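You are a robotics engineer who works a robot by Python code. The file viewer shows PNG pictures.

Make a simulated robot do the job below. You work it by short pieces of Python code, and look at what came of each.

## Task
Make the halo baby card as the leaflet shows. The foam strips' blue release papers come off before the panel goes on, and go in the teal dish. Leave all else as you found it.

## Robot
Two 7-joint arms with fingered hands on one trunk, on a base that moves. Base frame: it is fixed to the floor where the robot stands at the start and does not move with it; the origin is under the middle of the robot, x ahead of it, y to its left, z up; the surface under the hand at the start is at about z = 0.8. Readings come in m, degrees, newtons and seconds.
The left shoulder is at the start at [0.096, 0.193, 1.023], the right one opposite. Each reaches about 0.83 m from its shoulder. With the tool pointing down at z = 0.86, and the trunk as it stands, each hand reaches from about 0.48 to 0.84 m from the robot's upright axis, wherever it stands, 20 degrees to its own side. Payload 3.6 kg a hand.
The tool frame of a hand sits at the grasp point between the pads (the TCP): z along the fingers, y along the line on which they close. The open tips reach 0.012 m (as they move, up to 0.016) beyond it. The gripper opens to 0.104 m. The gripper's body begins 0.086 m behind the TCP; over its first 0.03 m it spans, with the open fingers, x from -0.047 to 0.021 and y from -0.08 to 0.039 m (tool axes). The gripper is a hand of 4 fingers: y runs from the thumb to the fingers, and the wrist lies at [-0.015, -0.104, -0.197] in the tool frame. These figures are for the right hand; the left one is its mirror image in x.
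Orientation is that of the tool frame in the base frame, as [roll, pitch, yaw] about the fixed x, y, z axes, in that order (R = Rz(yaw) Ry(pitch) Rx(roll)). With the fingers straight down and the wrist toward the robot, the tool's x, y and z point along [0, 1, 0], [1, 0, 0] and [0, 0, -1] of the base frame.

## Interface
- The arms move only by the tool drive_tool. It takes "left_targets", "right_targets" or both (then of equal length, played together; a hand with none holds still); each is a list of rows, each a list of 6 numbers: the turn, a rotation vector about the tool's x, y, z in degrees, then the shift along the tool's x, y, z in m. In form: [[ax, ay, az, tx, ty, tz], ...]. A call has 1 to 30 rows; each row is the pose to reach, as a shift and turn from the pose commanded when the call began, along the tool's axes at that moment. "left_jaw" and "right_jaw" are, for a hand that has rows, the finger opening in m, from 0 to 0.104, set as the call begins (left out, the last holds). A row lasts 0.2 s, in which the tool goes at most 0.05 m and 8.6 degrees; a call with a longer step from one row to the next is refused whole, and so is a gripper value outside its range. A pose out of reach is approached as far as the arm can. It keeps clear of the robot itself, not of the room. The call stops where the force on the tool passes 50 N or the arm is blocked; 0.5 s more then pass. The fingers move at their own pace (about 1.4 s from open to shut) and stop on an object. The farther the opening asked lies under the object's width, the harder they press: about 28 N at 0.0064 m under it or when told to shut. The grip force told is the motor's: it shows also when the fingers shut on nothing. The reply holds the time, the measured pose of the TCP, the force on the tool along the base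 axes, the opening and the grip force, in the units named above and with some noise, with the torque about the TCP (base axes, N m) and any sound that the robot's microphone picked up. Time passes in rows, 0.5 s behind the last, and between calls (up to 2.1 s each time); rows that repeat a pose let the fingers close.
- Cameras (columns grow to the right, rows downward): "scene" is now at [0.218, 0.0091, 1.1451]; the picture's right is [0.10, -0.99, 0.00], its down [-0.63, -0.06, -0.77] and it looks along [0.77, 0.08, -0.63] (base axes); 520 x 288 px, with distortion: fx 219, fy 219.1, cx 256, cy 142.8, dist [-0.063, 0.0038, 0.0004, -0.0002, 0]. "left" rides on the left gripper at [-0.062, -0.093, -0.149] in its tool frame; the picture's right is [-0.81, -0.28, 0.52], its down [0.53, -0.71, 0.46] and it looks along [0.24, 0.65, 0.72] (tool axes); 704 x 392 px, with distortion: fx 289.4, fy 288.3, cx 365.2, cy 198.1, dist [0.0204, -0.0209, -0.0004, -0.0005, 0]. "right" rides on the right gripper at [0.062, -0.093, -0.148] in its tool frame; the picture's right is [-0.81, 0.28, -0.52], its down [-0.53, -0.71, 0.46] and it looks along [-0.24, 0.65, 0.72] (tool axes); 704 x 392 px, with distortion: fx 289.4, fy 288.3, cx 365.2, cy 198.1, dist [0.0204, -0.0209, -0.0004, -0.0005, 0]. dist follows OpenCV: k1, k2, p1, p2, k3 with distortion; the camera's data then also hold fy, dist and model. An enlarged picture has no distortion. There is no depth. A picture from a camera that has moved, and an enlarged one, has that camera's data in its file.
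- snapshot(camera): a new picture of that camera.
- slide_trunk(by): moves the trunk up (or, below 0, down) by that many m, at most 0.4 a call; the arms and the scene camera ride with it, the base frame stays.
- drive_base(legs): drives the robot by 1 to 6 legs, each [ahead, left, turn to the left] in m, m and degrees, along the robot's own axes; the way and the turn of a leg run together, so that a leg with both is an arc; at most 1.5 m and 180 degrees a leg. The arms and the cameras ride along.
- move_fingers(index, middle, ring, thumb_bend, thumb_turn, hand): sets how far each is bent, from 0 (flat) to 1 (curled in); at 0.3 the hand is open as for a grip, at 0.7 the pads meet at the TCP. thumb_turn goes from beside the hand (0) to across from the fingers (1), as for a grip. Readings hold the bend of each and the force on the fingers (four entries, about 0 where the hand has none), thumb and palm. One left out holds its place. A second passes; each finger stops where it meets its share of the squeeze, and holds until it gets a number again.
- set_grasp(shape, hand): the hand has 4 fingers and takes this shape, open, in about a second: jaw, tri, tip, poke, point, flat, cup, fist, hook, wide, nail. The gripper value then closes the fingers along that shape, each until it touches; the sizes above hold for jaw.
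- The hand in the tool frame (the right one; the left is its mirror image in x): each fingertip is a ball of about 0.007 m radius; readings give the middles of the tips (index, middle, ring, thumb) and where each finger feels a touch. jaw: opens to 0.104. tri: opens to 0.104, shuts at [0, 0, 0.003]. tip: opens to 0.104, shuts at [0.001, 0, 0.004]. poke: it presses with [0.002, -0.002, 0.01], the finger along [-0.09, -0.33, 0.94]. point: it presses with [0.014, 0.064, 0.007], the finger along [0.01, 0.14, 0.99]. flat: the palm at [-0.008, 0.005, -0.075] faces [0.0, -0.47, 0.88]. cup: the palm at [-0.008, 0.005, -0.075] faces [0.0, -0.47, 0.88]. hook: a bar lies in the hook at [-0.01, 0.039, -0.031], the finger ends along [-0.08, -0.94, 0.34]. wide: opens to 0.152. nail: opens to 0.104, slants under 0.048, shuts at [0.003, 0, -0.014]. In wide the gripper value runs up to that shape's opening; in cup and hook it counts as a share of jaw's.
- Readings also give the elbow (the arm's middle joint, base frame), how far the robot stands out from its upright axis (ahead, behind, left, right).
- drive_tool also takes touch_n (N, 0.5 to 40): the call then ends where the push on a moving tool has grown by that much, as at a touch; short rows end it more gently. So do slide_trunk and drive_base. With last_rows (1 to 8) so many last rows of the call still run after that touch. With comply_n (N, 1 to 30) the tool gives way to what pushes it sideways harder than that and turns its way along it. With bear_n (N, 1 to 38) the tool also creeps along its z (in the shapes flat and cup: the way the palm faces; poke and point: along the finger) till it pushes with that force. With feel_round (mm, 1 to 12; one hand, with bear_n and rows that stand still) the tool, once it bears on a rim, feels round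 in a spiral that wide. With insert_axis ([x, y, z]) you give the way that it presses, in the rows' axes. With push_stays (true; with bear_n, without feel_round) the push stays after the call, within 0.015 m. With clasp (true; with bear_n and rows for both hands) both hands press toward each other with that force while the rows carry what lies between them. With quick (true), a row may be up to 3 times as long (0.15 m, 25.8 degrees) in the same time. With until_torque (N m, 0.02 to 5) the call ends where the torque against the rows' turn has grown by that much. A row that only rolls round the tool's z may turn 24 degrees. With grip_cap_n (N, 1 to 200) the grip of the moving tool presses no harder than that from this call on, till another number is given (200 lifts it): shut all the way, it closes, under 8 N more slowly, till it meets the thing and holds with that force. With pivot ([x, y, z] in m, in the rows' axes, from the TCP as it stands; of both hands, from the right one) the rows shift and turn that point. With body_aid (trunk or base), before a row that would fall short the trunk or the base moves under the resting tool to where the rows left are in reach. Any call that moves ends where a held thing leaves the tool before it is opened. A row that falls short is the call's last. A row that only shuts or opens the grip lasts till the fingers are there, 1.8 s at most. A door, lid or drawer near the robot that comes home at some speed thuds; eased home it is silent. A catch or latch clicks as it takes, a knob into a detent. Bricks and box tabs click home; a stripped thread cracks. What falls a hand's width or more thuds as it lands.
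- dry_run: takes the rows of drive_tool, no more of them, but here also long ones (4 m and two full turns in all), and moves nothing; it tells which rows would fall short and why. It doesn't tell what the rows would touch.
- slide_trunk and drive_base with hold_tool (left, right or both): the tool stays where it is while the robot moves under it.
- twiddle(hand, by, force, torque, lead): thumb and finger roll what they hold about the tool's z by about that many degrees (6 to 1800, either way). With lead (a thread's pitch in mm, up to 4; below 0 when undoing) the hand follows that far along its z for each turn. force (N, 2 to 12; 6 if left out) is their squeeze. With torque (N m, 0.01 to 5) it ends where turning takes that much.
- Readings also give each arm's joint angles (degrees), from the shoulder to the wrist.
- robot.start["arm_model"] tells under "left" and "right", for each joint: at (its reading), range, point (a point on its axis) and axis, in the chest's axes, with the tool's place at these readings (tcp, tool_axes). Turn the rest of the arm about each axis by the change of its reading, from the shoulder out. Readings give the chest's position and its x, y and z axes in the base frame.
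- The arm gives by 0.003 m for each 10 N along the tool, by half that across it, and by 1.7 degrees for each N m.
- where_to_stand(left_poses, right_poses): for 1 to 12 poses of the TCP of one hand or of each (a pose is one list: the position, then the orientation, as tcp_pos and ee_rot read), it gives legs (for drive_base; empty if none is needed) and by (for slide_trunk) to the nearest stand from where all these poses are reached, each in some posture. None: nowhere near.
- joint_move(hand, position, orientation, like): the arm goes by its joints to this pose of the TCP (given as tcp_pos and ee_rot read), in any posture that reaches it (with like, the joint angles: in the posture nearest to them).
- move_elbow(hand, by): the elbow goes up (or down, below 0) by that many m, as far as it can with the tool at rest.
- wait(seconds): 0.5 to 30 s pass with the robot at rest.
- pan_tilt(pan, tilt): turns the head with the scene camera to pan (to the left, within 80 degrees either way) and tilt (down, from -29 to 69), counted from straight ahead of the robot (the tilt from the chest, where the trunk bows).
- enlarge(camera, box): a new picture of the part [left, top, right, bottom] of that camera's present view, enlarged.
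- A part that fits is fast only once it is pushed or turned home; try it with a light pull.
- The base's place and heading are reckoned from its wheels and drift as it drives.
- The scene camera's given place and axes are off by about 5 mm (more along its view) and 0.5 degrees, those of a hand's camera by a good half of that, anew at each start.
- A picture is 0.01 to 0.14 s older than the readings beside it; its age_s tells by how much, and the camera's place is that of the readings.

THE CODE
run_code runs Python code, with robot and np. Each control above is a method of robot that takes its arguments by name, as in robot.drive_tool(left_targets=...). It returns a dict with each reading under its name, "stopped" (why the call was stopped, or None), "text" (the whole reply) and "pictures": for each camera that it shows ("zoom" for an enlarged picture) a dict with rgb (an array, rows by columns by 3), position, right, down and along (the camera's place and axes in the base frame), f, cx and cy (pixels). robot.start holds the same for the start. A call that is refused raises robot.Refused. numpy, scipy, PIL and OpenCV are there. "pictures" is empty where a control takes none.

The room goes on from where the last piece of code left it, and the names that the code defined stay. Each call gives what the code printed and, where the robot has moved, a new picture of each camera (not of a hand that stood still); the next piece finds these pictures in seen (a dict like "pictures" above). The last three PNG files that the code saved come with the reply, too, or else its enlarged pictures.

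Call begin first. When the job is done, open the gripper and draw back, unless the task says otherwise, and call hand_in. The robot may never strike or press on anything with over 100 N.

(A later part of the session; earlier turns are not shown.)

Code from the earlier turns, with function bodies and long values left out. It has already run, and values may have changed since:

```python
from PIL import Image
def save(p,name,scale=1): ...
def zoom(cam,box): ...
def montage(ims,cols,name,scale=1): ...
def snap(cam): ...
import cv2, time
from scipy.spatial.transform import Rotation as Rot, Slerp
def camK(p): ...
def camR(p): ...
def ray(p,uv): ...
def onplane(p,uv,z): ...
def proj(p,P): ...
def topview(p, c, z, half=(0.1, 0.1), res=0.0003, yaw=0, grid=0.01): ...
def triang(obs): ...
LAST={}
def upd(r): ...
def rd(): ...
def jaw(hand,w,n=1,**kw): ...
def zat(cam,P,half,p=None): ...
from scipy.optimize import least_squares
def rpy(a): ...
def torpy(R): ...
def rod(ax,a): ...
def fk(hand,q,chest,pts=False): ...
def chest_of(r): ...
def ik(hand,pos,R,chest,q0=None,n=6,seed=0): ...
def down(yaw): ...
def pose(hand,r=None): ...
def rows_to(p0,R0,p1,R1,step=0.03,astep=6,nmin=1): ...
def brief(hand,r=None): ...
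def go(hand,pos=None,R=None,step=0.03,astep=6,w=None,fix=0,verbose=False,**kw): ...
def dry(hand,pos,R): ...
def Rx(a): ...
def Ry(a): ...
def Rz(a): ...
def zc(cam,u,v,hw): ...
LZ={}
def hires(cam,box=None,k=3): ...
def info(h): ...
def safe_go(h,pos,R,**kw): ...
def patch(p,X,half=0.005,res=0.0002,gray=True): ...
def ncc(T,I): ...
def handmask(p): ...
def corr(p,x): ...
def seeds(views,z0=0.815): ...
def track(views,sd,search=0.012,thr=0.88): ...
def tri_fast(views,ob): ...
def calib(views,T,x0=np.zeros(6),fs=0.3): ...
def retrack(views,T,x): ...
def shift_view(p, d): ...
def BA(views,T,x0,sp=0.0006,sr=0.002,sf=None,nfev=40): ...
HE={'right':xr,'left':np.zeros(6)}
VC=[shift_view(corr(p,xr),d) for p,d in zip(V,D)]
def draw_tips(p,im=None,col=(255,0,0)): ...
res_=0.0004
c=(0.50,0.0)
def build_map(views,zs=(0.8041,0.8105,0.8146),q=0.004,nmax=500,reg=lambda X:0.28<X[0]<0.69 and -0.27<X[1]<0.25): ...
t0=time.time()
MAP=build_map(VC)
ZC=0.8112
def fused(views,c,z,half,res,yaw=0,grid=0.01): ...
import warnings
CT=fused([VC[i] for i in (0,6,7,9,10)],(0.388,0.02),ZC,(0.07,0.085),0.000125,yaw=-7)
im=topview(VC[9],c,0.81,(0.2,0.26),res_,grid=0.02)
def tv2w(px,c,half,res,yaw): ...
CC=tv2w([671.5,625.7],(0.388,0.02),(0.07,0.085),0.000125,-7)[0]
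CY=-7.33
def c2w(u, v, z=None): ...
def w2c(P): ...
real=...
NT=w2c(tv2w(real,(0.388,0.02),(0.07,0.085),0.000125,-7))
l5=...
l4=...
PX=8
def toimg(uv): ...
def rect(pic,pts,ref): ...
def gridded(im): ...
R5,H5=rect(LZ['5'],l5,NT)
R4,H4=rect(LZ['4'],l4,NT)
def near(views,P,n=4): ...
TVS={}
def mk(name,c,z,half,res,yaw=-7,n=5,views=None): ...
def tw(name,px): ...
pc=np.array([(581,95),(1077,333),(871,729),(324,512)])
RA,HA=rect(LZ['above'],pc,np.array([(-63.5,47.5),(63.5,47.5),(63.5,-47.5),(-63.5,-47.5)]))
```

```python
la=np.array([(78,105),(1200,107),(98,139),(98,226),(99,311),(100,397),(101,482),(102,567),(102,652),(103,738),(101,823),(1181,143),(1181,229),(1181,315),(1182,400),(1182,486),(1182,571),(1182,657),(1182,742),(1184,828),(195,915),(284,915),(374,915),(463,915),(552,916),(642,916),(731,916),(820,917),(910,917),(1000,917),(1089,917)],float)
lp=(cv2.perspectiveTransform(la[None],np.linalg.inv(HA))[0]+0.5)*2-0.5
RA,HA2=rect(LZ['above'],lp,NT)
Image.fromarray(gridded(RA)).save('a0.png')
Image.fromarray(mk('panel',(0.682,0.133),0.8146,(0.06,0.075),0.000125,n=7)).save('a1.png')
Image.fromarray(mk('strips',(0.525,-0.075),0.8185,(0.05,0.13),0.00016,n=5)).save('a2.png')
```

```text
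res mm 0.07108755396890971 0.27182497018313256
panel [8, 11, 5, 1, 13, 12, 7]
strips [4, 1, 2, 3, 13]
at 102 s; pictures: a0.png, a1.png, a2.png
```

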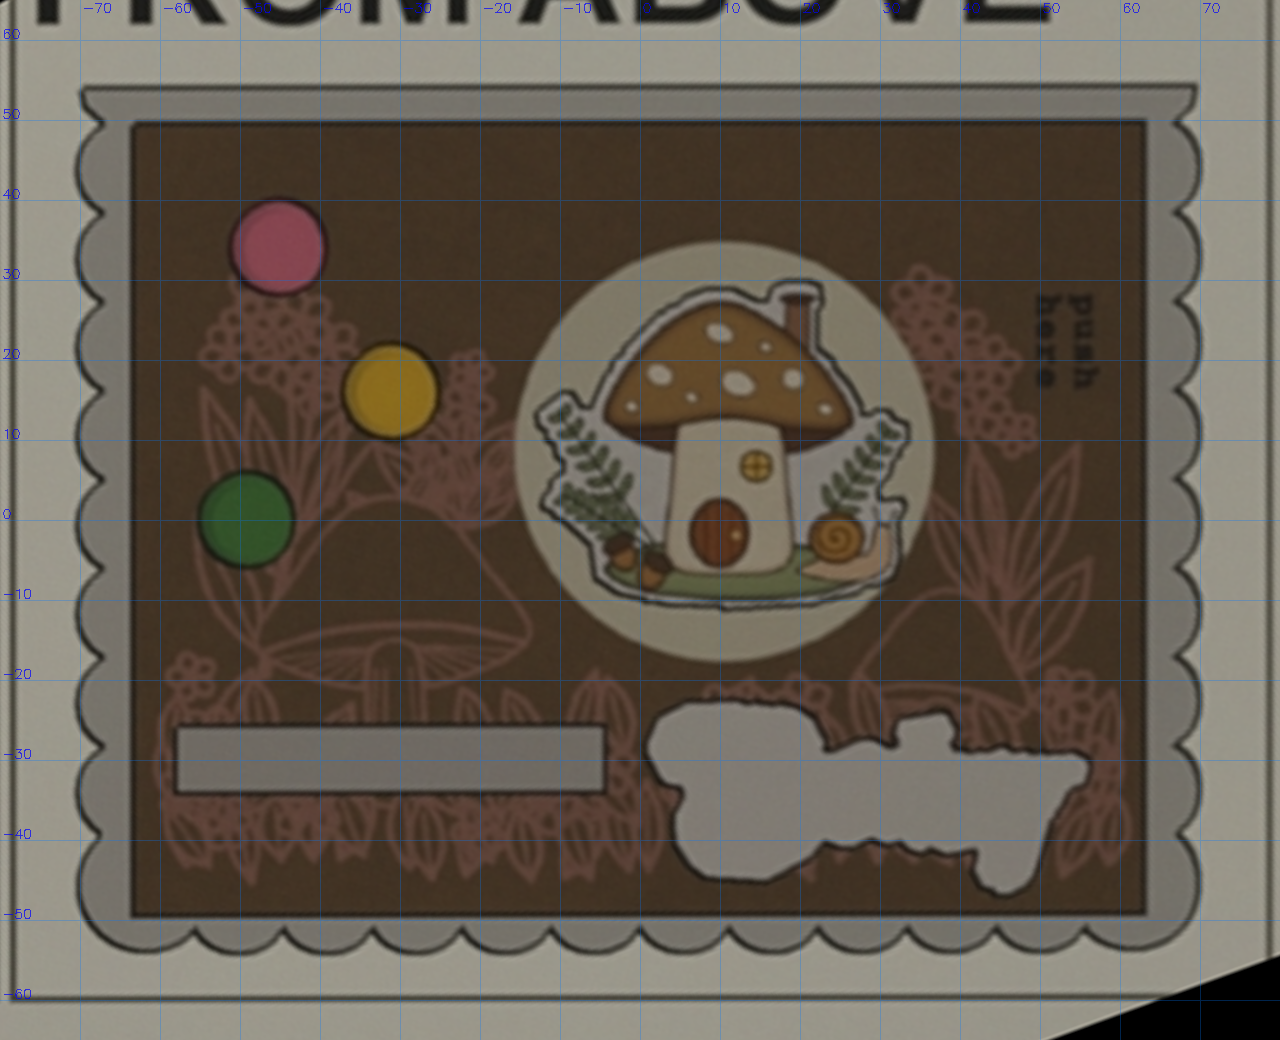

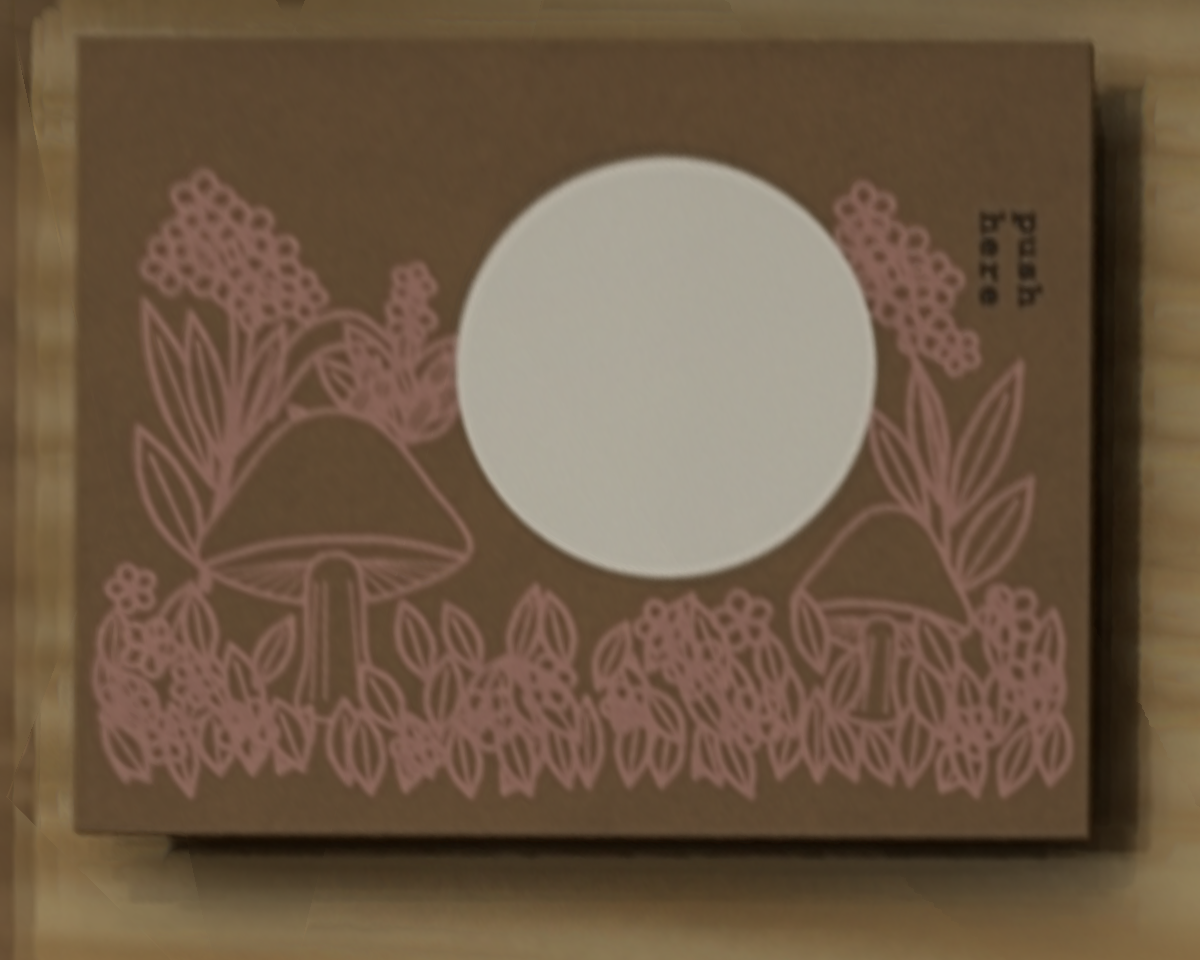

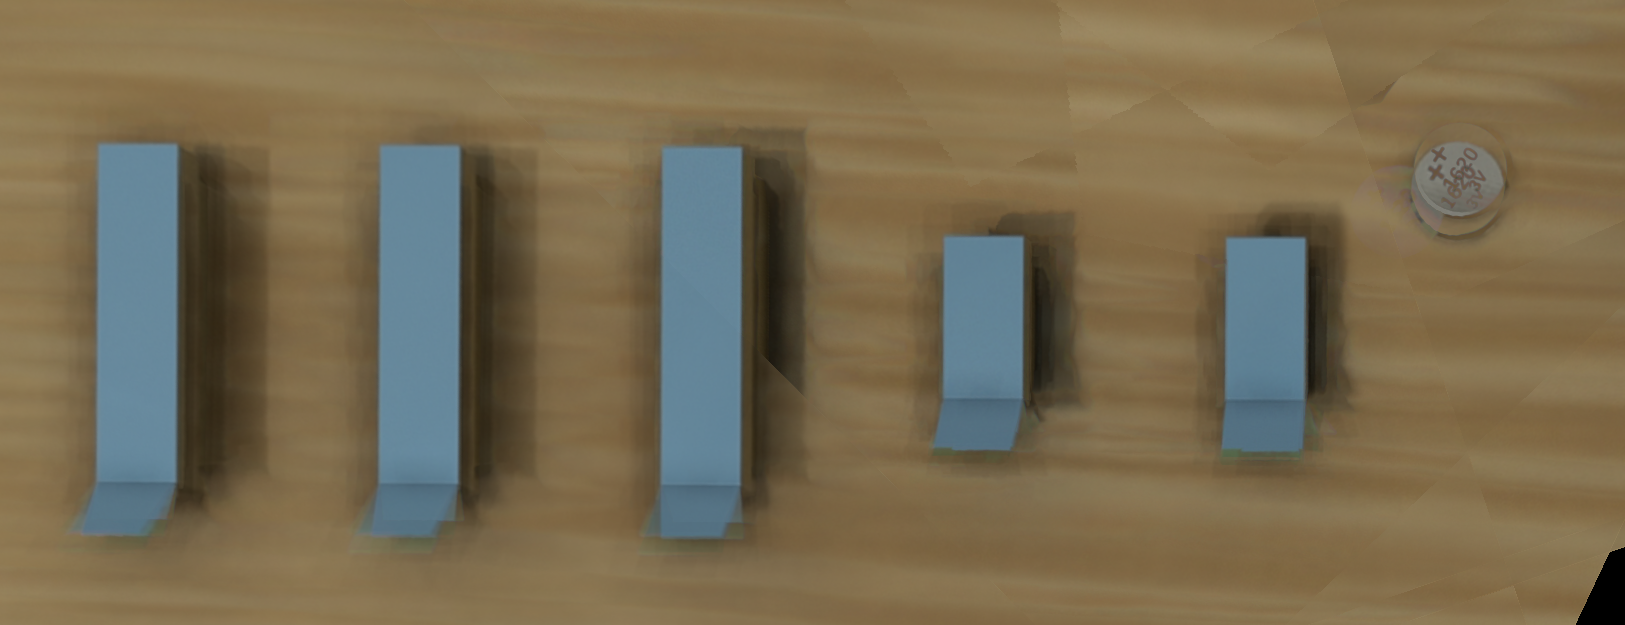

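```python
def match_map(p,search=0.004,thr=0.85,flt=None,maxn=140):
    obs=[];H,W=p['rgb'].shape[:2]
    Xs=np.array([m['X'] for m in MAP]);uv=proj(p,Xs)
    idx=[i for i in range(len(MAP)) if 10<uv[i,0]<W-10 and 10<uv[i,1]<H-10 and (flt is None or flt(Xs[i])) and not MAP[i].get('dead')]
    idx.sort(key=lambda i:np.linalg.norm(Xs[i]-p['position']))
    for i in idx:
        m=MAP[i];X=m['X']
        I=patch(p,X,0.004+search)
        if I is None: continue
        d=X-p['position'];d/=np.linalg.norm(d)
        ref=sorted(m['ob'],key=lambda o:-(X-o[0]['position'])@d/np.linalg.norm(X-o[0]['position'])+np.linalg.norm(X-o[0]['position']))
        for q,_ in ref[:2]:
            t=patch(q,X,0.004)
            if t is None: continue
            I2=I-I.mean((0,1));t2=t-t.mean((0,1))
            r=ncc(t2,I2)
            if r and r[1]>thr and r[1]-r[2]>0.02:
                obs.append((X,proj(p,X+np.r_[r[0]*0.0002,0])));break
        if len(obs)>=maxn: break
    return obs
def localize(p,search=0.003,sp=0.0007,sr=0.002,flt=None,quiet=False,he=True):
    q=corr(p,HE[p['cam']]) if he else p
    if 'mask' not in q: q['mask']=handmask(q) if q['cam']!='scene' else np.ones(q['rgb'].shape[:2],bool)
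    d=np.zeros(6)
    for s in (search,0.0012):
        obs=match_map(shift_view(q,d),s,flt=flt)
        if len(obs)<4: print('localize: only',len(obs),'matches');return q
        Xs=np.array([o[0] for o in obs]);uv=np.array([o[1] for o in obs])
        def f(d,sc):
            e=(proj(shift_view(q,d),Xs)-uv)/sc;n=np.linalg.norm(e,axis=1,keepdims=True)+1e-9
            return np.r_[(e*np.sqrt(np.log1p(n**2))/n).ravel()*sc/0.6,d/np.array([sp]*3+[sr]*3)]
        for sc in (5,1.5,0.6): d=least_squares(f,d,args=(sc,),x_scale=[.001]*3+[.003]*3).x
    out=shift_view(q,d);e=np.linalg.norm(proj(out,Xs)-uv,axis=1);out['d']=d;out['obs']=obs
    if not quiet: print('loc',p['cam'],len(obs),'inl',(e<1.2).sum(),'med px %.2f'%np.median(e),'d',(d*1000).round(2))
    return out
go('right',[0.42,-0.25,1.0],down(100))
robot.set_grasp(shape='tip',hand='left');jaw('left',0.03,3)
VL=[]
for pos,R in [([0.42,0.18,1.02],down(84)),([0.42,0.13,0.93],down(84)),([0.52,0.12,0.93],down(45)),([0.50,0.06,0.93],down(-6)),([0.58,0.10,0.93],down(84)),([0.46,0.10,0.94],down(60)@Rx(-28)),([0.52,0.10,0.94],down(60)@Rx(20)),([0.50,0.10,0.94],down(60)@Ry(-22)),([0.52,0.08,0.94],down(60)@Ry(22))]:
    try: safe_go('left',pos,R,verbose=True)
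    except RuntimeError: continue
    rd();info('left');VL.append(hires('left'))
montage(VL,5,'a0.png',0.28)
```

```text
right t=103.8 pos=[0.4233, -0.2523, 1.0006] rot=[-179.8, 0.0, 100.0] F=[-0.2, -0.1, 0.2] w=0.0298 gf=0.1 ff=[0.1, 0.0, 0.0, 0.0, 0.0, 0.1]
   err [ 0.0033 -0.0023  0.0006]
left t=108.5 pos=[0.4212, 0.1804, 1.0188] rot=[-179.9, 0.2, 83.8] F=[-0.7, -0.5, -0.8] w=0.0294 gf=0.0 ff=[0.0, 0.0, 0.0, 0.0, 0.0, 0.0]
   err [ 0.0012  0.0004 -0.0012]
left [124.2, 51.9, -52.5, 117.8, 74.4, -101.6, 51.5] elbow [0.2139, 0.4239, 1.0562] chest [-0.0123, -0.001, 1.0551]
left t=110.3 pos=[0.4224, 0.1273, 0.9322] rot=[-180.0, 0.2, 83.8] F=[0.3, 0.5, 0.1] w=0.0294 gf=0.1 ff=[0.1, 0.1, 0.1, 0.1, 0.0, 0.0]
   err [ 0.0024 -0.0027  0.0022]
left [115.1, 47.7, -60.1, 125.0, 62.3, -96.4, 61.6] elbow [0.2294, 0.4051, 1.0169] chest [-0.0132, -0.0013, 1.0564]
left t=112.7 pos=[0.5194, 0.1224, 0.9299] rot=[-179.9, -0.4, 45.3] F=[0.1, -0.1, 0.5] w=0.0294 gf=0.0 ff=[0.1, 0.1, 0.0, 0.0, 0.0, 0.0]
   err [-0.0006  0.0024 -0.0001]
left [113.6, 40.7, -57.8, 92.1, 79.4, -77.7, 2.0] elbow [0.2529, 0.3774, 1.011] chest [-0.0138, 0.0002, 1.0595]
left t=115.4 pos=[0.4976, 0.0585, 0.9289] rot=[179.8, 0.0, -6.2] F=[0.1, -0.4, 0.3] w=0.0294 gf=0.0 ff=[0.0, 0.0, 0.0, 0.1, 0.0, 0.0]
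   err [-0.0024 -0.0015 -0.0011]
left [115.7, 23.8, -54.7, 68.3, 99.8, -93.2, -51.5] elbow [0.2949, 0.2971, 1.0139] chest [-0.0138, 0.0002, 1.0595]
left t=119.5 pos=[0.5818, 0.099, 0.9305] rot=[-179.7, 0.1, 84.1] F=[1.1, 0.2, -0.1] w=0.0294 gf=0.1 ff=[0.0, 0.0, 0.0, 0.1, 0.0, 0.0]
   err [ 0.0018 -0.001   0.0005]
left [119.4, 28.3, -65.3, 82.7, 56.1, -83.8, 42.1] elbow [0.2883, 0.3178, 1.0333] chest [-0.0138, 0.0002, 1.0595]
left t=121.9 pos=[0.4602, 0.1005, 0.9386] rot=[152.0, -0.2, 60.0] F=[-0.2, 0.2, -0.4] w=0.0294 gf=0.0 ff=[0.0, 0.0, 0.0, 0.1, 0.0, 0.0]
   err [ 0.0002  0.0005 -0.0014]
left [101.8, 59.6, -58.9, 130.1, 45.5, -54.1, 45.3] elbow [0.1721, 0.45, 0.9879] chest [-0.013, 0.0011, 1.0586]
left t=124.6 pos=[0.5194, 0.0975, 0.9398] rot=[-160.0, -0.1, 59.7] F=[-0.1, 0.8, -0.6] w=0.0294 gf=0.0 ff=[0.0, 0.0, 0.0, 0.0, 0.0, 0.0]
   err [-0.0006 -0.0025 -0.0002]
left [127.2, 26.1, -70.0, 74.1, 80.3, -94.0, 16.0] elbow [0.2971, 0.3044, 1.0625] chest [-0.014, -0.0007, 1.0574]
left t=126.8 pos=[0.5029, 0.1005, 0.9415] rot=[179.9, 22.2, 59.9] F=[0.1, 0.3, -0.9] w=0.0294 gf=0.1 ff=[0.1, 0.0, 0.0, 0.0, 0.1, 0.0]
   err [0.0029 0.0005 0.0015]
left [111.5, 43.4, -56.3, 91.8, 89.2, -72.7, 21.2] elbow [0.2417, 0.392, 1.0071] chest [-0.0138, -0.0002, 1.0614]
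left t=129.3 pos=[0.5189, 0.0803, 0.9389] rot=[-180.0, -22.0, 60.0] F=[1.0, 0.3, -0.3] w=0.0294 gf=0.1 ff=[0.0, 0.0, 0.0, 0.1, 0.1, 0.0]
   err [-0.0011  0.0003 -0.0011]
left [125.1, 31.9, -74.4, 103.1, 54.7, -87.0, 29.7] elbow [0.2833, 0.3342, 1.0513] chest [-0.0137, 0.0001, 1.0593]
at 130 s; pictures: scene, right, left, a0.png
```

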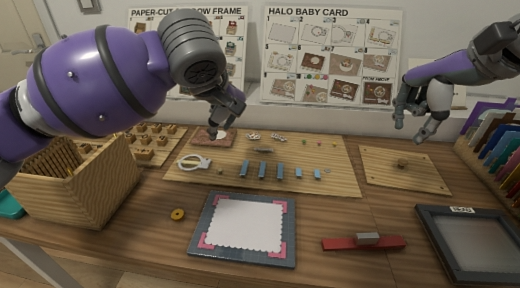

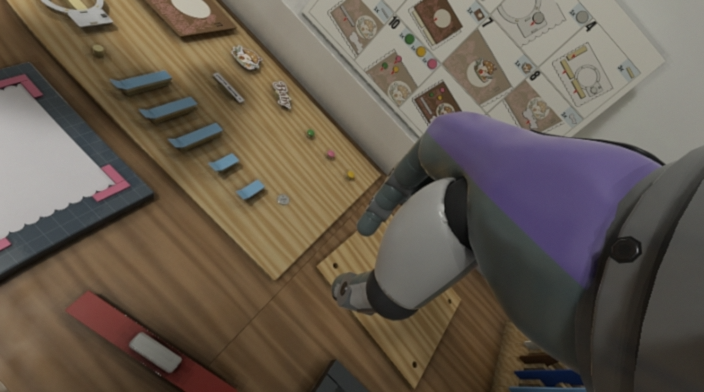

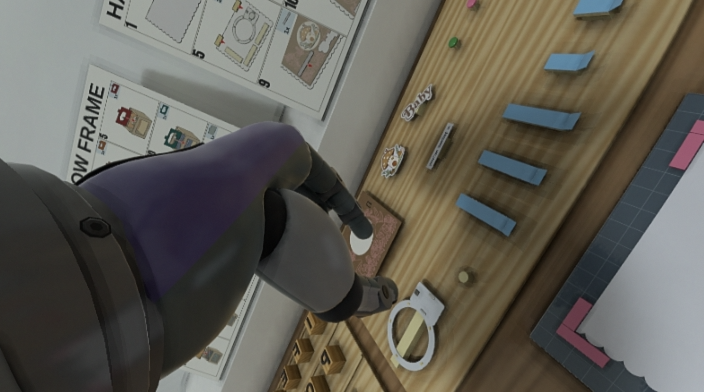

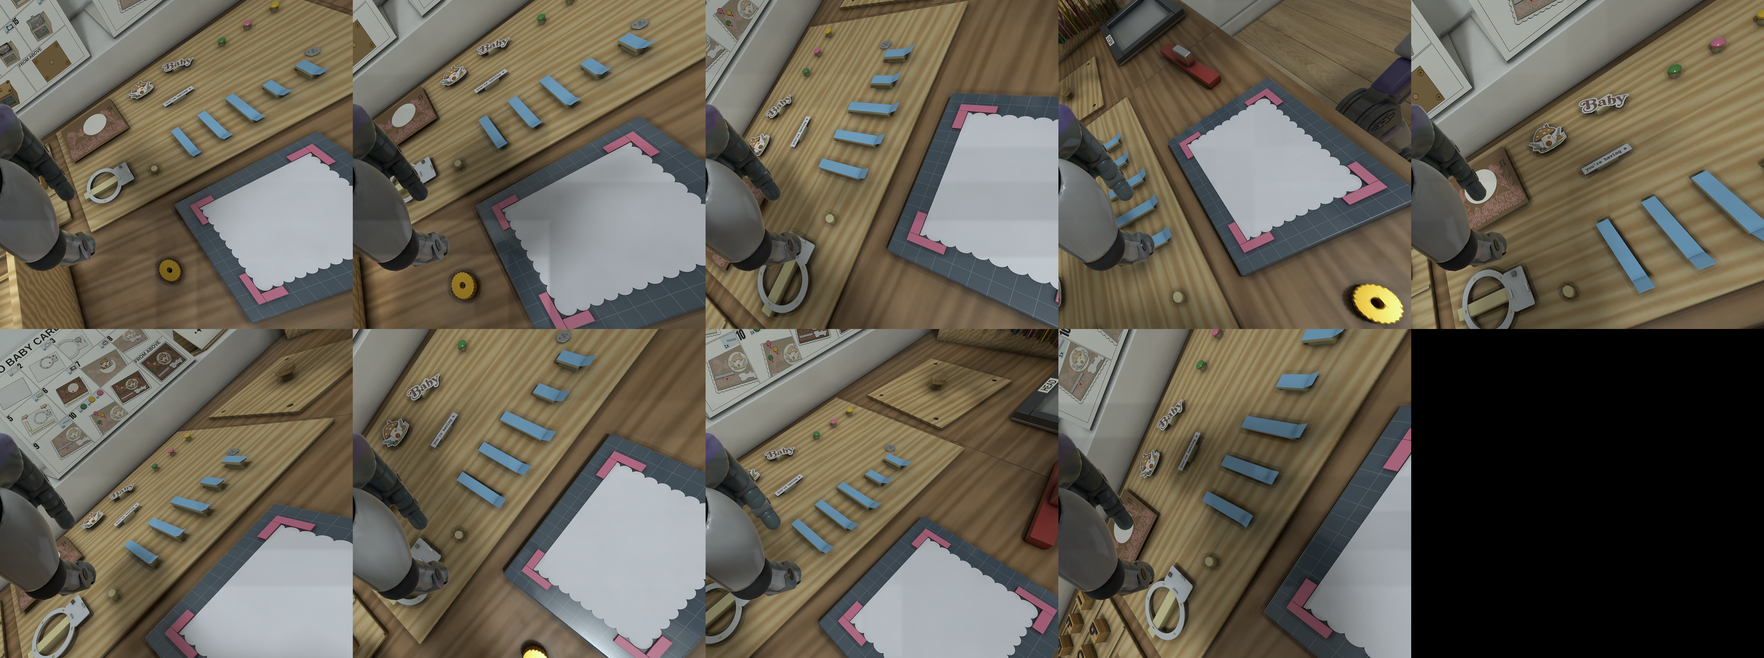

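```python
t0=time.time()
HE['left']=np.zeros(6)
VLC=[localize(p,search=0.009,sp=0.01,sr=0.02) for p in VL]
print(time.time()-t0)
def he_fit(raw,loc):
    def f(z):
        o=[]
        for p,q in zip(raw,loc):
            c=corr(p,z[:6]);Rd=camR(q).T@camR(c)
            tcp=p['tcp'][0]
            o.append(np.r_[(q['position']+Rd@(tcp-c['position'])-tcp-z[6:9])/0.0006,Rot.from_matrix(Rd).as_rotvec()/0.002])
        return np.r_[np.concatenate(o),z[:3]/0.004,z[3:6]/0.008,z[6:9]/0.0015]
    s=least_squares(f,np.zeros(9));print((s.x*1000).round(2));print((s.fun[:-9].reshape(-1,6)*[.6,.6,.6,2,2,2]).round(2));return s.x
zl=he_fit(VL,VLC)
HE['left']=zl[:6]
```

```text
loc left 140 inl 129 med px 0.34 d [ 3.78  0.71 -1.53  8.61  4.37  1.25]
loc left 140 inl 133 med px 0.28 d [ 3.09  0.32 -2.92  7.84  2.98  0.48]
loc left 132 inl 119 med px 0.39 d [ 2.53 -0.34 -2.51  7.6  -1.11  1.04]
loc left 103 inl 84 med px 0.36 d [ 1.24 -2.61 -3.75  1.05 -3.08 -0.01]
loc left 108 inl 92 med px 0.25 d [ 3.71  1.55 -3.38  7.57  4.94  1.09]
loc left 114 inl 104 med px 0.35 d [ 3.29 -0.73 -0.84  7.34  2.32  3.6 ]
loc left 135 inl 130 med px 0.29 d [ 3.37 -0.45 -4.12  4.02  0.88 -2.39]
loc left 91 inl 81 med px 0.27 d [ 4.01  0.06 -2.86  7.79  0.73 -1.71]
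loc left 140 inl 122 med px 0.28 d [ 4.39 -0.65 -2.98  7.49 -0.6   0.64]
43.40696096420288
[-0.51 -2.48  2.65  5.14  2.27 -4.67  0.67  0.55 -2.27]
[[ 0.08 -0.18  1.26  2.15  0.95  0.95]
 [-0.62 -0.56 -0.12  1.39 -0.44  0.17]
 [-0.74  0.73  0.27  0.42  0.21  0.72]
 [ 0.22 -0.11 -0.98 -2.37  3.37 -0.35]
 [ 0.01  0.65 -0.58  1.12  1.52  0.8 ]
 [-0.2  -0.41  0.49  0.8   1.4   0.48]
 [ 0.09 -0.26 -0.34 -3.05  0.24 -0.65]
 [ 0.54  0.64  0.13  0.6   0.36 -0.46]
 [ 0.74 -0.42 -0.48  0.41 -0.76 -1.17]]
at 130 s; pictures: none, as the robot has not moved
```

```python
VLC=[localize(p,search=0.004,sp=0.003,sr=0.004,quiet=True) for p in VL]
safe_go('left',[0.40,0.19,0.90],down(40),verbose=True);info('left')
safe_go('right',[0.40,-0.02,0.90],down(100))
safe_go('right',[0.40,0.0,0.85],down(100),fix=2,verbose=True);info('right');rd()
pr=localize(hires('right'));pl=localize(hires('left'),sp=0.003)
def cropP(p,P,half=120,scale=3,im=None):
    im=p['rgb'] if im is None else im
    u,v=proj(p,P);M=np.array([[scale,0,-(u-half)*scale],[0,scale,-(v-half)*scale]])
    return cv2.warpAffine(np.asarray(im),M,(int(2*half*scale),)*2,flags=cv2.INTER_CUBIC)
def subview(p,P,half=120,scale=3):
    u,v=proj(p,P);q=dict(p);q['rgb']=cropP(p,P,half,scale);q.pop('mask',None)
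    q['f']=p['f']*scale;q['cx']=(p['cx']-(u-half))*scale;q['cy']=(p['cy']-(v-half))*scale
    if 'fy' in q: q['fy']=p['fy']*scale
    return q
def circ(q,P,r=0.007,col=(255,0,0),im=None):
    im=q['rgb'] if im is None else im
    v=P-q['position'];d=np.linalg.norm(v);v=v/d;a=np.cross(v,[0.1,0.2,1]);a/=np.linalg.norm(a);b=np.cross(v,a)
    t=np.linspace(0,2*np.pi,48,endpoint=False)
    uv=proj(q,P+r*(np.outer(np.cos(t),a)+np.outer(np.sin(t),b)))
    for u in uv: cv2.circle(im,(int(u[0]*16),int(u[1]*16)),16,col,-1,cv2.LINE_AA,4)
def tipsW(p,off=0): c,R=p['tcp'];return [c+R@(t+off) for t in p['tips'][[0,3]]]
qs=[subview(p,pr['tcp'][0],130,3) for p in (pr,pl)]
for q in qs:
    for P in tipsW(pr): circ(q,P)
montage(qs,2,'a0.png');save(pl,'a1.png')
```

```text
left t=131.4 pos=[0.3973, 0.187, 0.8986] rot=[179.8, 0.0, 40.0] F=[0.0, -0.4, -0.2] w=0.0294 gf=0.1 ff=[0.0, 0.0, 0.0, 0.0, 0.0, 0.0]
   err [-0.0027 -0.003  -0.0014]
left [110.4, 68.3, -62.7, 119.6, 91.7, -67.0, 0.0] elbow [0.1401, 0.4722, 1.0217] chest [-0.0138, -0.0001, 1.0573]
right t=133.6 pos=[0.3998, -0.0171, 0.8987] rot=[-180.0, 0.5, 99.9] F=[-0.4, -0.5, 0.5] w=0.0298 gf=0.0 ff=[0.0, 0.0, 0.0, 0.0, 0.0, 0.0]
   err [-0.0002  0.0029 -0.0013]
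right t=135.5 pos=[0.4007, -0.0002, 0.8497] rot=[-179.9, -0.3, 100.3] F=[0.3, -1.2, -0.3] w=0.0298 gf=0.1 ff=[0.2, 0.0, 0.1, 0.0, 0.1, 0.0]
   err [ 0.0007 -0.0002 -0.0003]
right [131.8, 30.0, -96.7, 123.3, 55.6, -80.8, 87.9] elbow [0.2907, -0.3235, 1.0774] chest [-0.0138, -0.0, 1.0582]
loc right 140 inl 133 med px 0.30 d [ 0.2   0.24 -0.05 -0.56  1.31  0.71]
loc left 107 inl 93 med px 0.27 d [ 0.67  1.49 -1.98  1.61  1.63 -0.27]
at 136 s; pictures: scene, right, left, a0.png, a1.png
```

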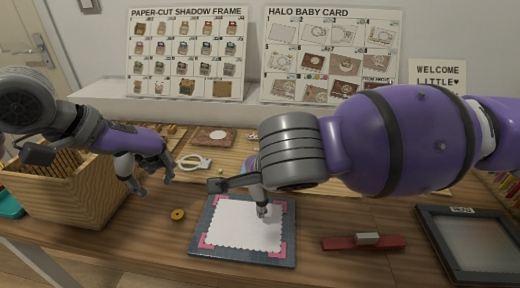

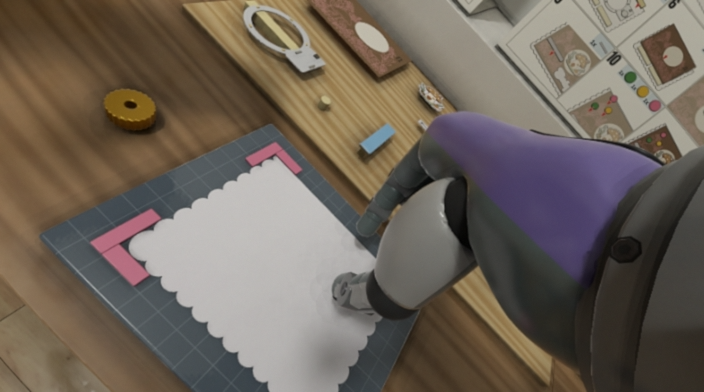

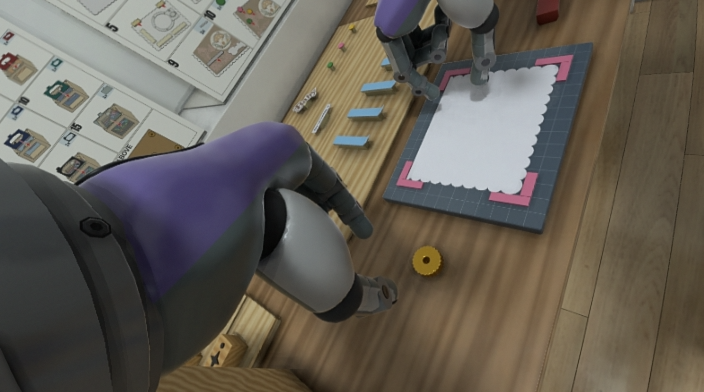

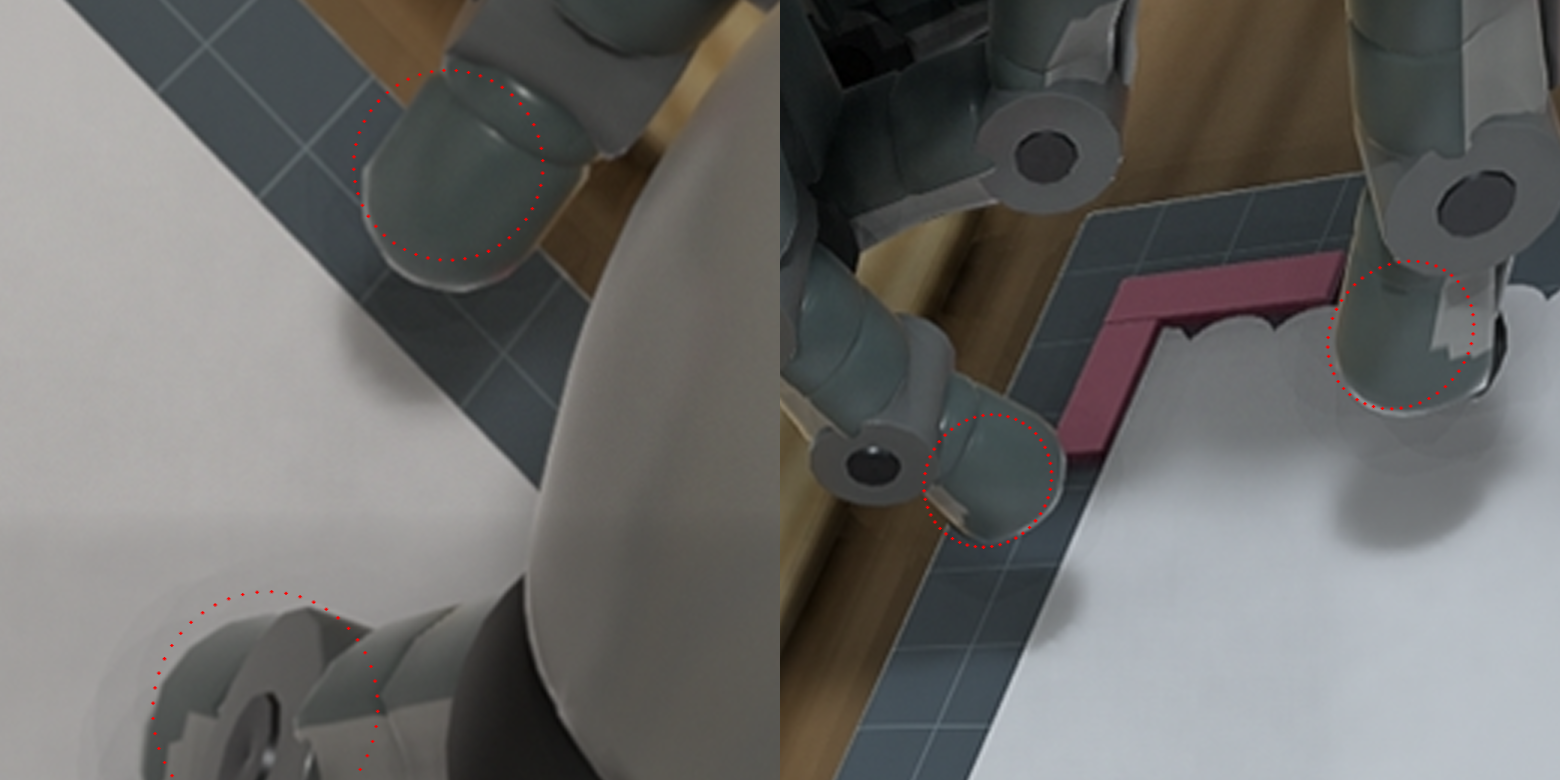

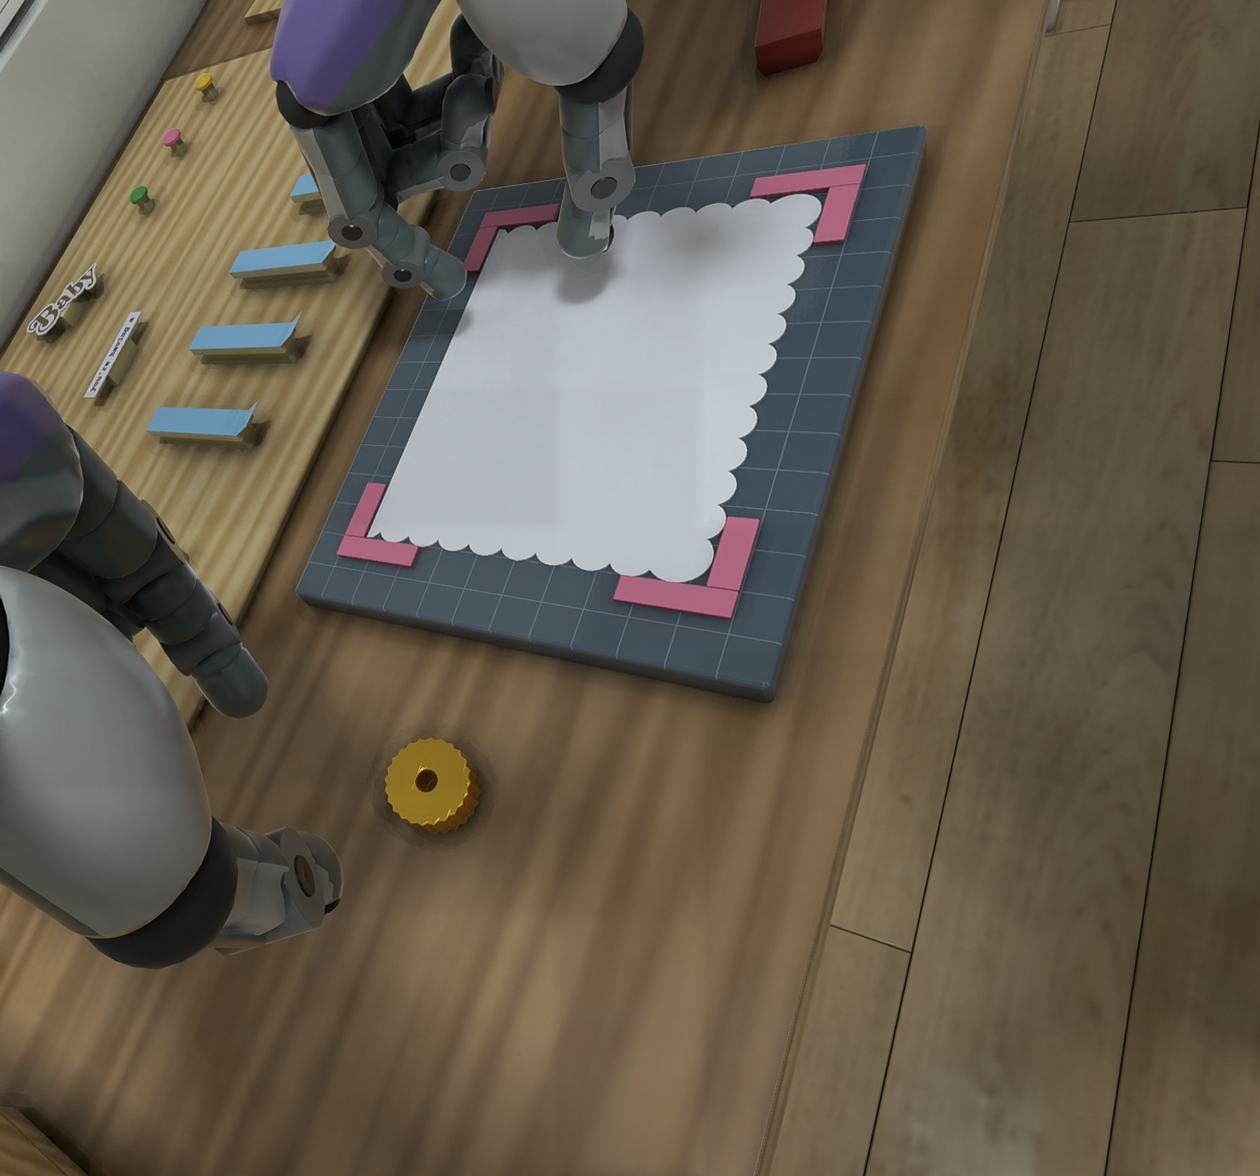

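```python
c,R=pr['tcp']
for k,(a,b) in enumerate([((455,197),(222,475)),((250,722),(632,341))]):
    P,e=triang([(qs[0],a),(qs[1],b)]);print(R.T@(P-c),pr['tips'][[0,3]][k],e)
safe_go('right',[0.42,-0.10,0.95],down(130))
safe_go('right',[0.36,-0.08,1.12],down(165),verbose=True);info('right')
robot.pan_tilt(pan=-15,tilt=12)
def sideview(p,c,R,half=(0.03,0.06),res=0.00015):
    # picture of the tool's y-z plane through the TCP
    W=int(2*half[1]/res);H=int(2*half[0]/res)
    u,v=np.meshgrid(np.arange(W),np.arange(H))
    P=c+np.outer(((W/2-u)*res).ravel(),R[:,1])+np.outer(((v-H*0.7)*res).ravel(),R[:,2])
    uv=proj(p,P).astype('f4')
    im=cv2.remap(np.asarray(p['rgb']),uv[:,0].reshape(H,W),uv[:,1].reshape(H,W),cv2.INTER_CUBIC)
    for k in range(-20,20):
        y=int(H*0.7+k*0.005/res);x=int(W/2+k*0.005/res)
        cv2.line(im,(0,y),(10 if k else 30,y),(255,0,0),1);cv2.line(im,(x,H),(x,H-(10 if k else 30)),(255,0,0),1)
    for t in np.array(LAST['right_fingertips'])[[0,3]]:
        cv2.circle(im,(int(W/2-t[1]/res),int(H*0.7+t[2]/res)),int(0.007/res),(255,0,0),1)
    return im
ims=[]
for shape,w in [('tip',0.066),('tip',0.013),('nail',0.04),('nail',0.026),('nail',0.016),('nail',0.006)]:
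    if LAST['right_shape']!=shape: upd(robot.set_grasp(shape=shape,hand='right'))
    jaw('right',w,4);c,R=pose('right');z=zat('scene',c+[0,0,0.01],58)
    ims.append(sideview(z,c,R))
montage(ims,2,'a0.png')
```

```text
[-0.0021  0.0209  0.0058] [-0.0001  0.022   0.0043] [1.0358871952451651e-05, 1.0358871952597766e-05]
[ 0.0002 -0.0239  0.0035] [-0.0001 -0.0229  0.0025] [3.43071889613936e-05, 3.430718896153931e-05]
right t=139.3 pos=[0.3591, -0.0836, 1.1219] rot=[-179.8, -0.1, 164.9] F=[-0.4, -0.1, 0.0] w=0.0298 gf=0.0 ff=[0.0, 0.0, 0.1, 0.0, 0.1, 0.1]
   err [-0.0009 -0.0036  0.0019]
right [151.4, 44.5, -72.2, 97.8, 123.3, -84.9, -9.1] elbow [0.2185, -0.3888, 1.1599] chest [-0.012, 0.0006, 1.0562]
at 152 s; pictures: scene, right, a0.png
```

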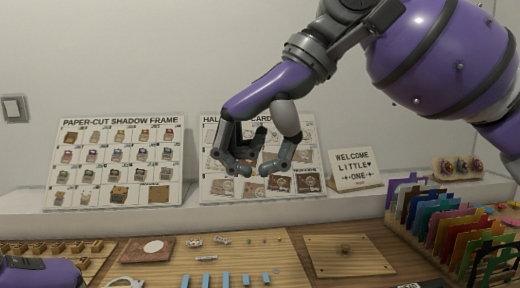

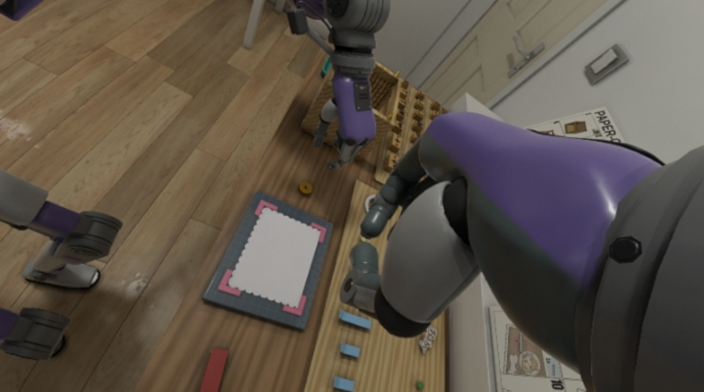

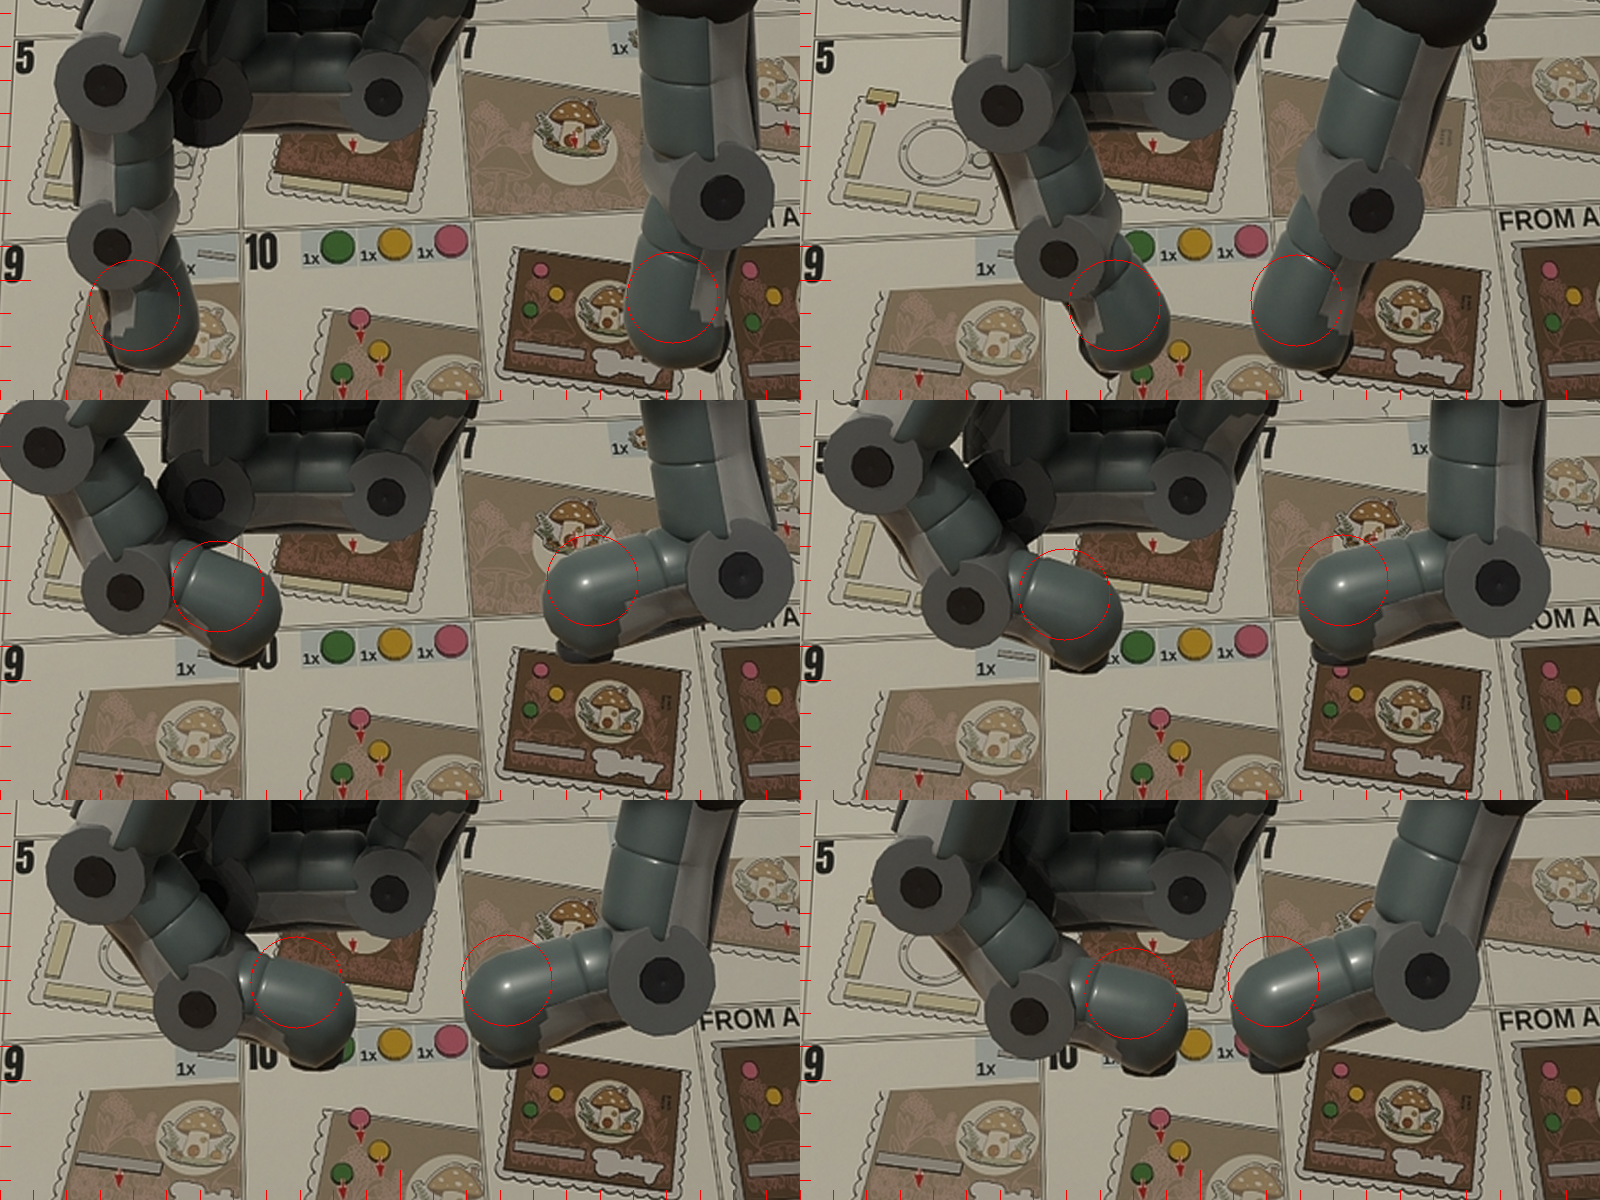

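```python
upd(robot.set_grasp(shape='tip',hand='right'));jaw('right',0.03,4)
robot.pan_tilt(pan=0,tilt=38)
# piece frames: x = right (u), y = away (v), z = up
def PF(pos,yaw): return np.array(pos,float),Rz(yaw-90)
def pyaw(R): return np.degrees(np.arctan2(R[1,1],R[0,1]))
def ptilt(R): return np.degrees(np.arcsin(R[2,:2]))
def blob(p,P,test,rad=0.003):
    u,v=proj(p,P);r=int(p['f']*rad/np.linalg.norm(P-p['position']))+2;H,W=p['rgb'].shape[:2]
    if not(r<u<W-r-1 and r<v<H-r-1): return None
    x0,y0=int(u)-r,int(v)-r;a=p['rgb'][y0:y0+2*r+1,x0:x0+2*r+1].astype('f4')
    m=test(a).astype('uint8');n,lab,st,ce=cv2.connectedComponentsWithStats(m)
    best=None
    for i in range(1,n):
        x,y,w,h,A=st[i]
        if x==0 or y==0 or x+w>=m.shape[1] or y+h>=m.shape[0] or A<10: continue
        if best is None or A>best[0]: best=(A,ce[i]+[x0,y0])
    return None if best is None else best[1]
isled=lambda a:(a[...,0]-a[...,2])/(a[...,0]+1)>0.33
led0=np.c_[tw('ring',[(135,370),(338,94),(663,201),(660,544),(334,649)]),np.full(5,0.8155)]
LED=[]
for P in led0:
    ob=[(p,blob(p,P,isled,0.0026)) for p in VC+VLC if np.linalg.norm(P-p['position'])<0.36]
    ob=[o for o in ob if o[1] is not None];X,e=triang(ob);LED.append(X);print(len(ob),X,np.round(np.array(e)*1000,2))
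LED=np.array(LED)
rc=tw('ring',(433,374))[0];print(rc,LED.mean(0))
a=tw('ring',[(720,184),(930,185),(720,568),(930,568),(942,200),(940,550)]);print(a)
RING=PF([rc[0],rc[1],0.8151],-7.3);LEDm=(LED-RING[0])@RING[1];print(LEDm*1000)
safe_go('right',[0.45,-0.10,0.98],down(130));safe_go('right',[0.53,0.0,0.90],down(130));info('right')
safe_go('left',[0.48,0.18,0.92],down(70),w=0.078);safe_go('left',[rc[0],rc[1],0.85],down(82.7),fix=1,verbose=True);info('left');rd()
pl=localize(hires('left'),sp=0.002);pr=localize(hires('right'))
qs=[subview(p,pl['tcp'][0]-[0,0,0.01],200,2) for p in (pl,pr)]
for q in qs:
    for P in tipsW(pl): circ(q,P)
montage(qs,2,'a0.png')
```

```text
6 [0.5652 0.2047 0.8159] [0.09 0.09 0.09 0.04 0.12 0.08]
7 [0.5902 0.1814 0.8157] [0.03 0.05 0.08 0.08 0.04 0.05 0.03]
7 [0.5756 0.1504 0.8157] [0.03 0.01 0.04 0.03 0.01 0.07 0.09]
9 [0.5416 0.1548 0.8158] [0.02 0.01 0.02 0.03 0.08 0.05 0.07 0.04 0.08]
7 [0.5352 0.1883 0.8158] [0.03 0.12 0.02 0.02 0.14 0.05 0.07]
[0.5616 0.1756] [0.5616 0.1759 0.8158]
[[0.5769 0.1448]
 [0.5743 0.124 ]
 [0.5388 0.1495]
 [0.5363 0.1287]
 [0.5726 0.123 ]
 [0.5379 0.1275]]
[[-29.3004  -0.0764   0.7793]
 [ -9.2943  27.6429   0.6085]
 [ 23.2521  17.0796   0.647 ]
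 [ 23.2578 -17.1269   0.6963]
 [ -9.1907 -27.7458   0.7426]]
right t=158.6 pos=[0.4515, -0.0973, 0.9772] rot=[180.0, 0.0, 129.9] F=[-1.1, -0.2, -0.3] w=0.0275 gf=0.1 ff=[0.0, 0.0, 0.0, 0.1, 0.0, 0.0]
   err [ 0.0015  0.0027 -0.0028]
right t=160.7 pos=[0.5319, 0.0014, 0.9023] rot=[-179.9, 0.0, 129.9] F=[0.0, -0.3, 0.9] w=0.0275 gf=0.1 ff=[0.0, 0.1, 0.1, 0.0, 0.0, 0.0]
   err [0.0019 0.0014 0.0023]
right [134.3, 27.8, -92.0, 87.6, 83.3, -57.9, 23.9] elbow [0.2935, -0.3127, 1.0842] chest [-0.0128, 0.0008, 1.0555]
left t=164.1 pos=[0.5616, 0.1775, 0.8486] rot=[179.8, 0.3, 82.5] F=[-0.8, -0.4, 0.2] w=0.0765 gf=0.0 ff=[0.1, 0.0, 0.1, 0.0, 0.0, 0.1]
   err [ 0.      0.0019 -0.0014]
left [113.1, 44.3, -70.9, 92.9, 58.1, -71.2, 40.5] elbow [0.2406, 0.3934, 0.999] chest [-0.0119, -0.0004, 1.0537]
loc left 114 inl 98 med px 0.17 d [ 0.55  1.13 -1.88  1.55  0.09 -0.62]
loc right 140 inl 125 med px 0.30 d [-1.29  0.23  0.15  0.01 -0.02 -0.25]
at 165 s; pictures: scene, right, left, a0.png
```

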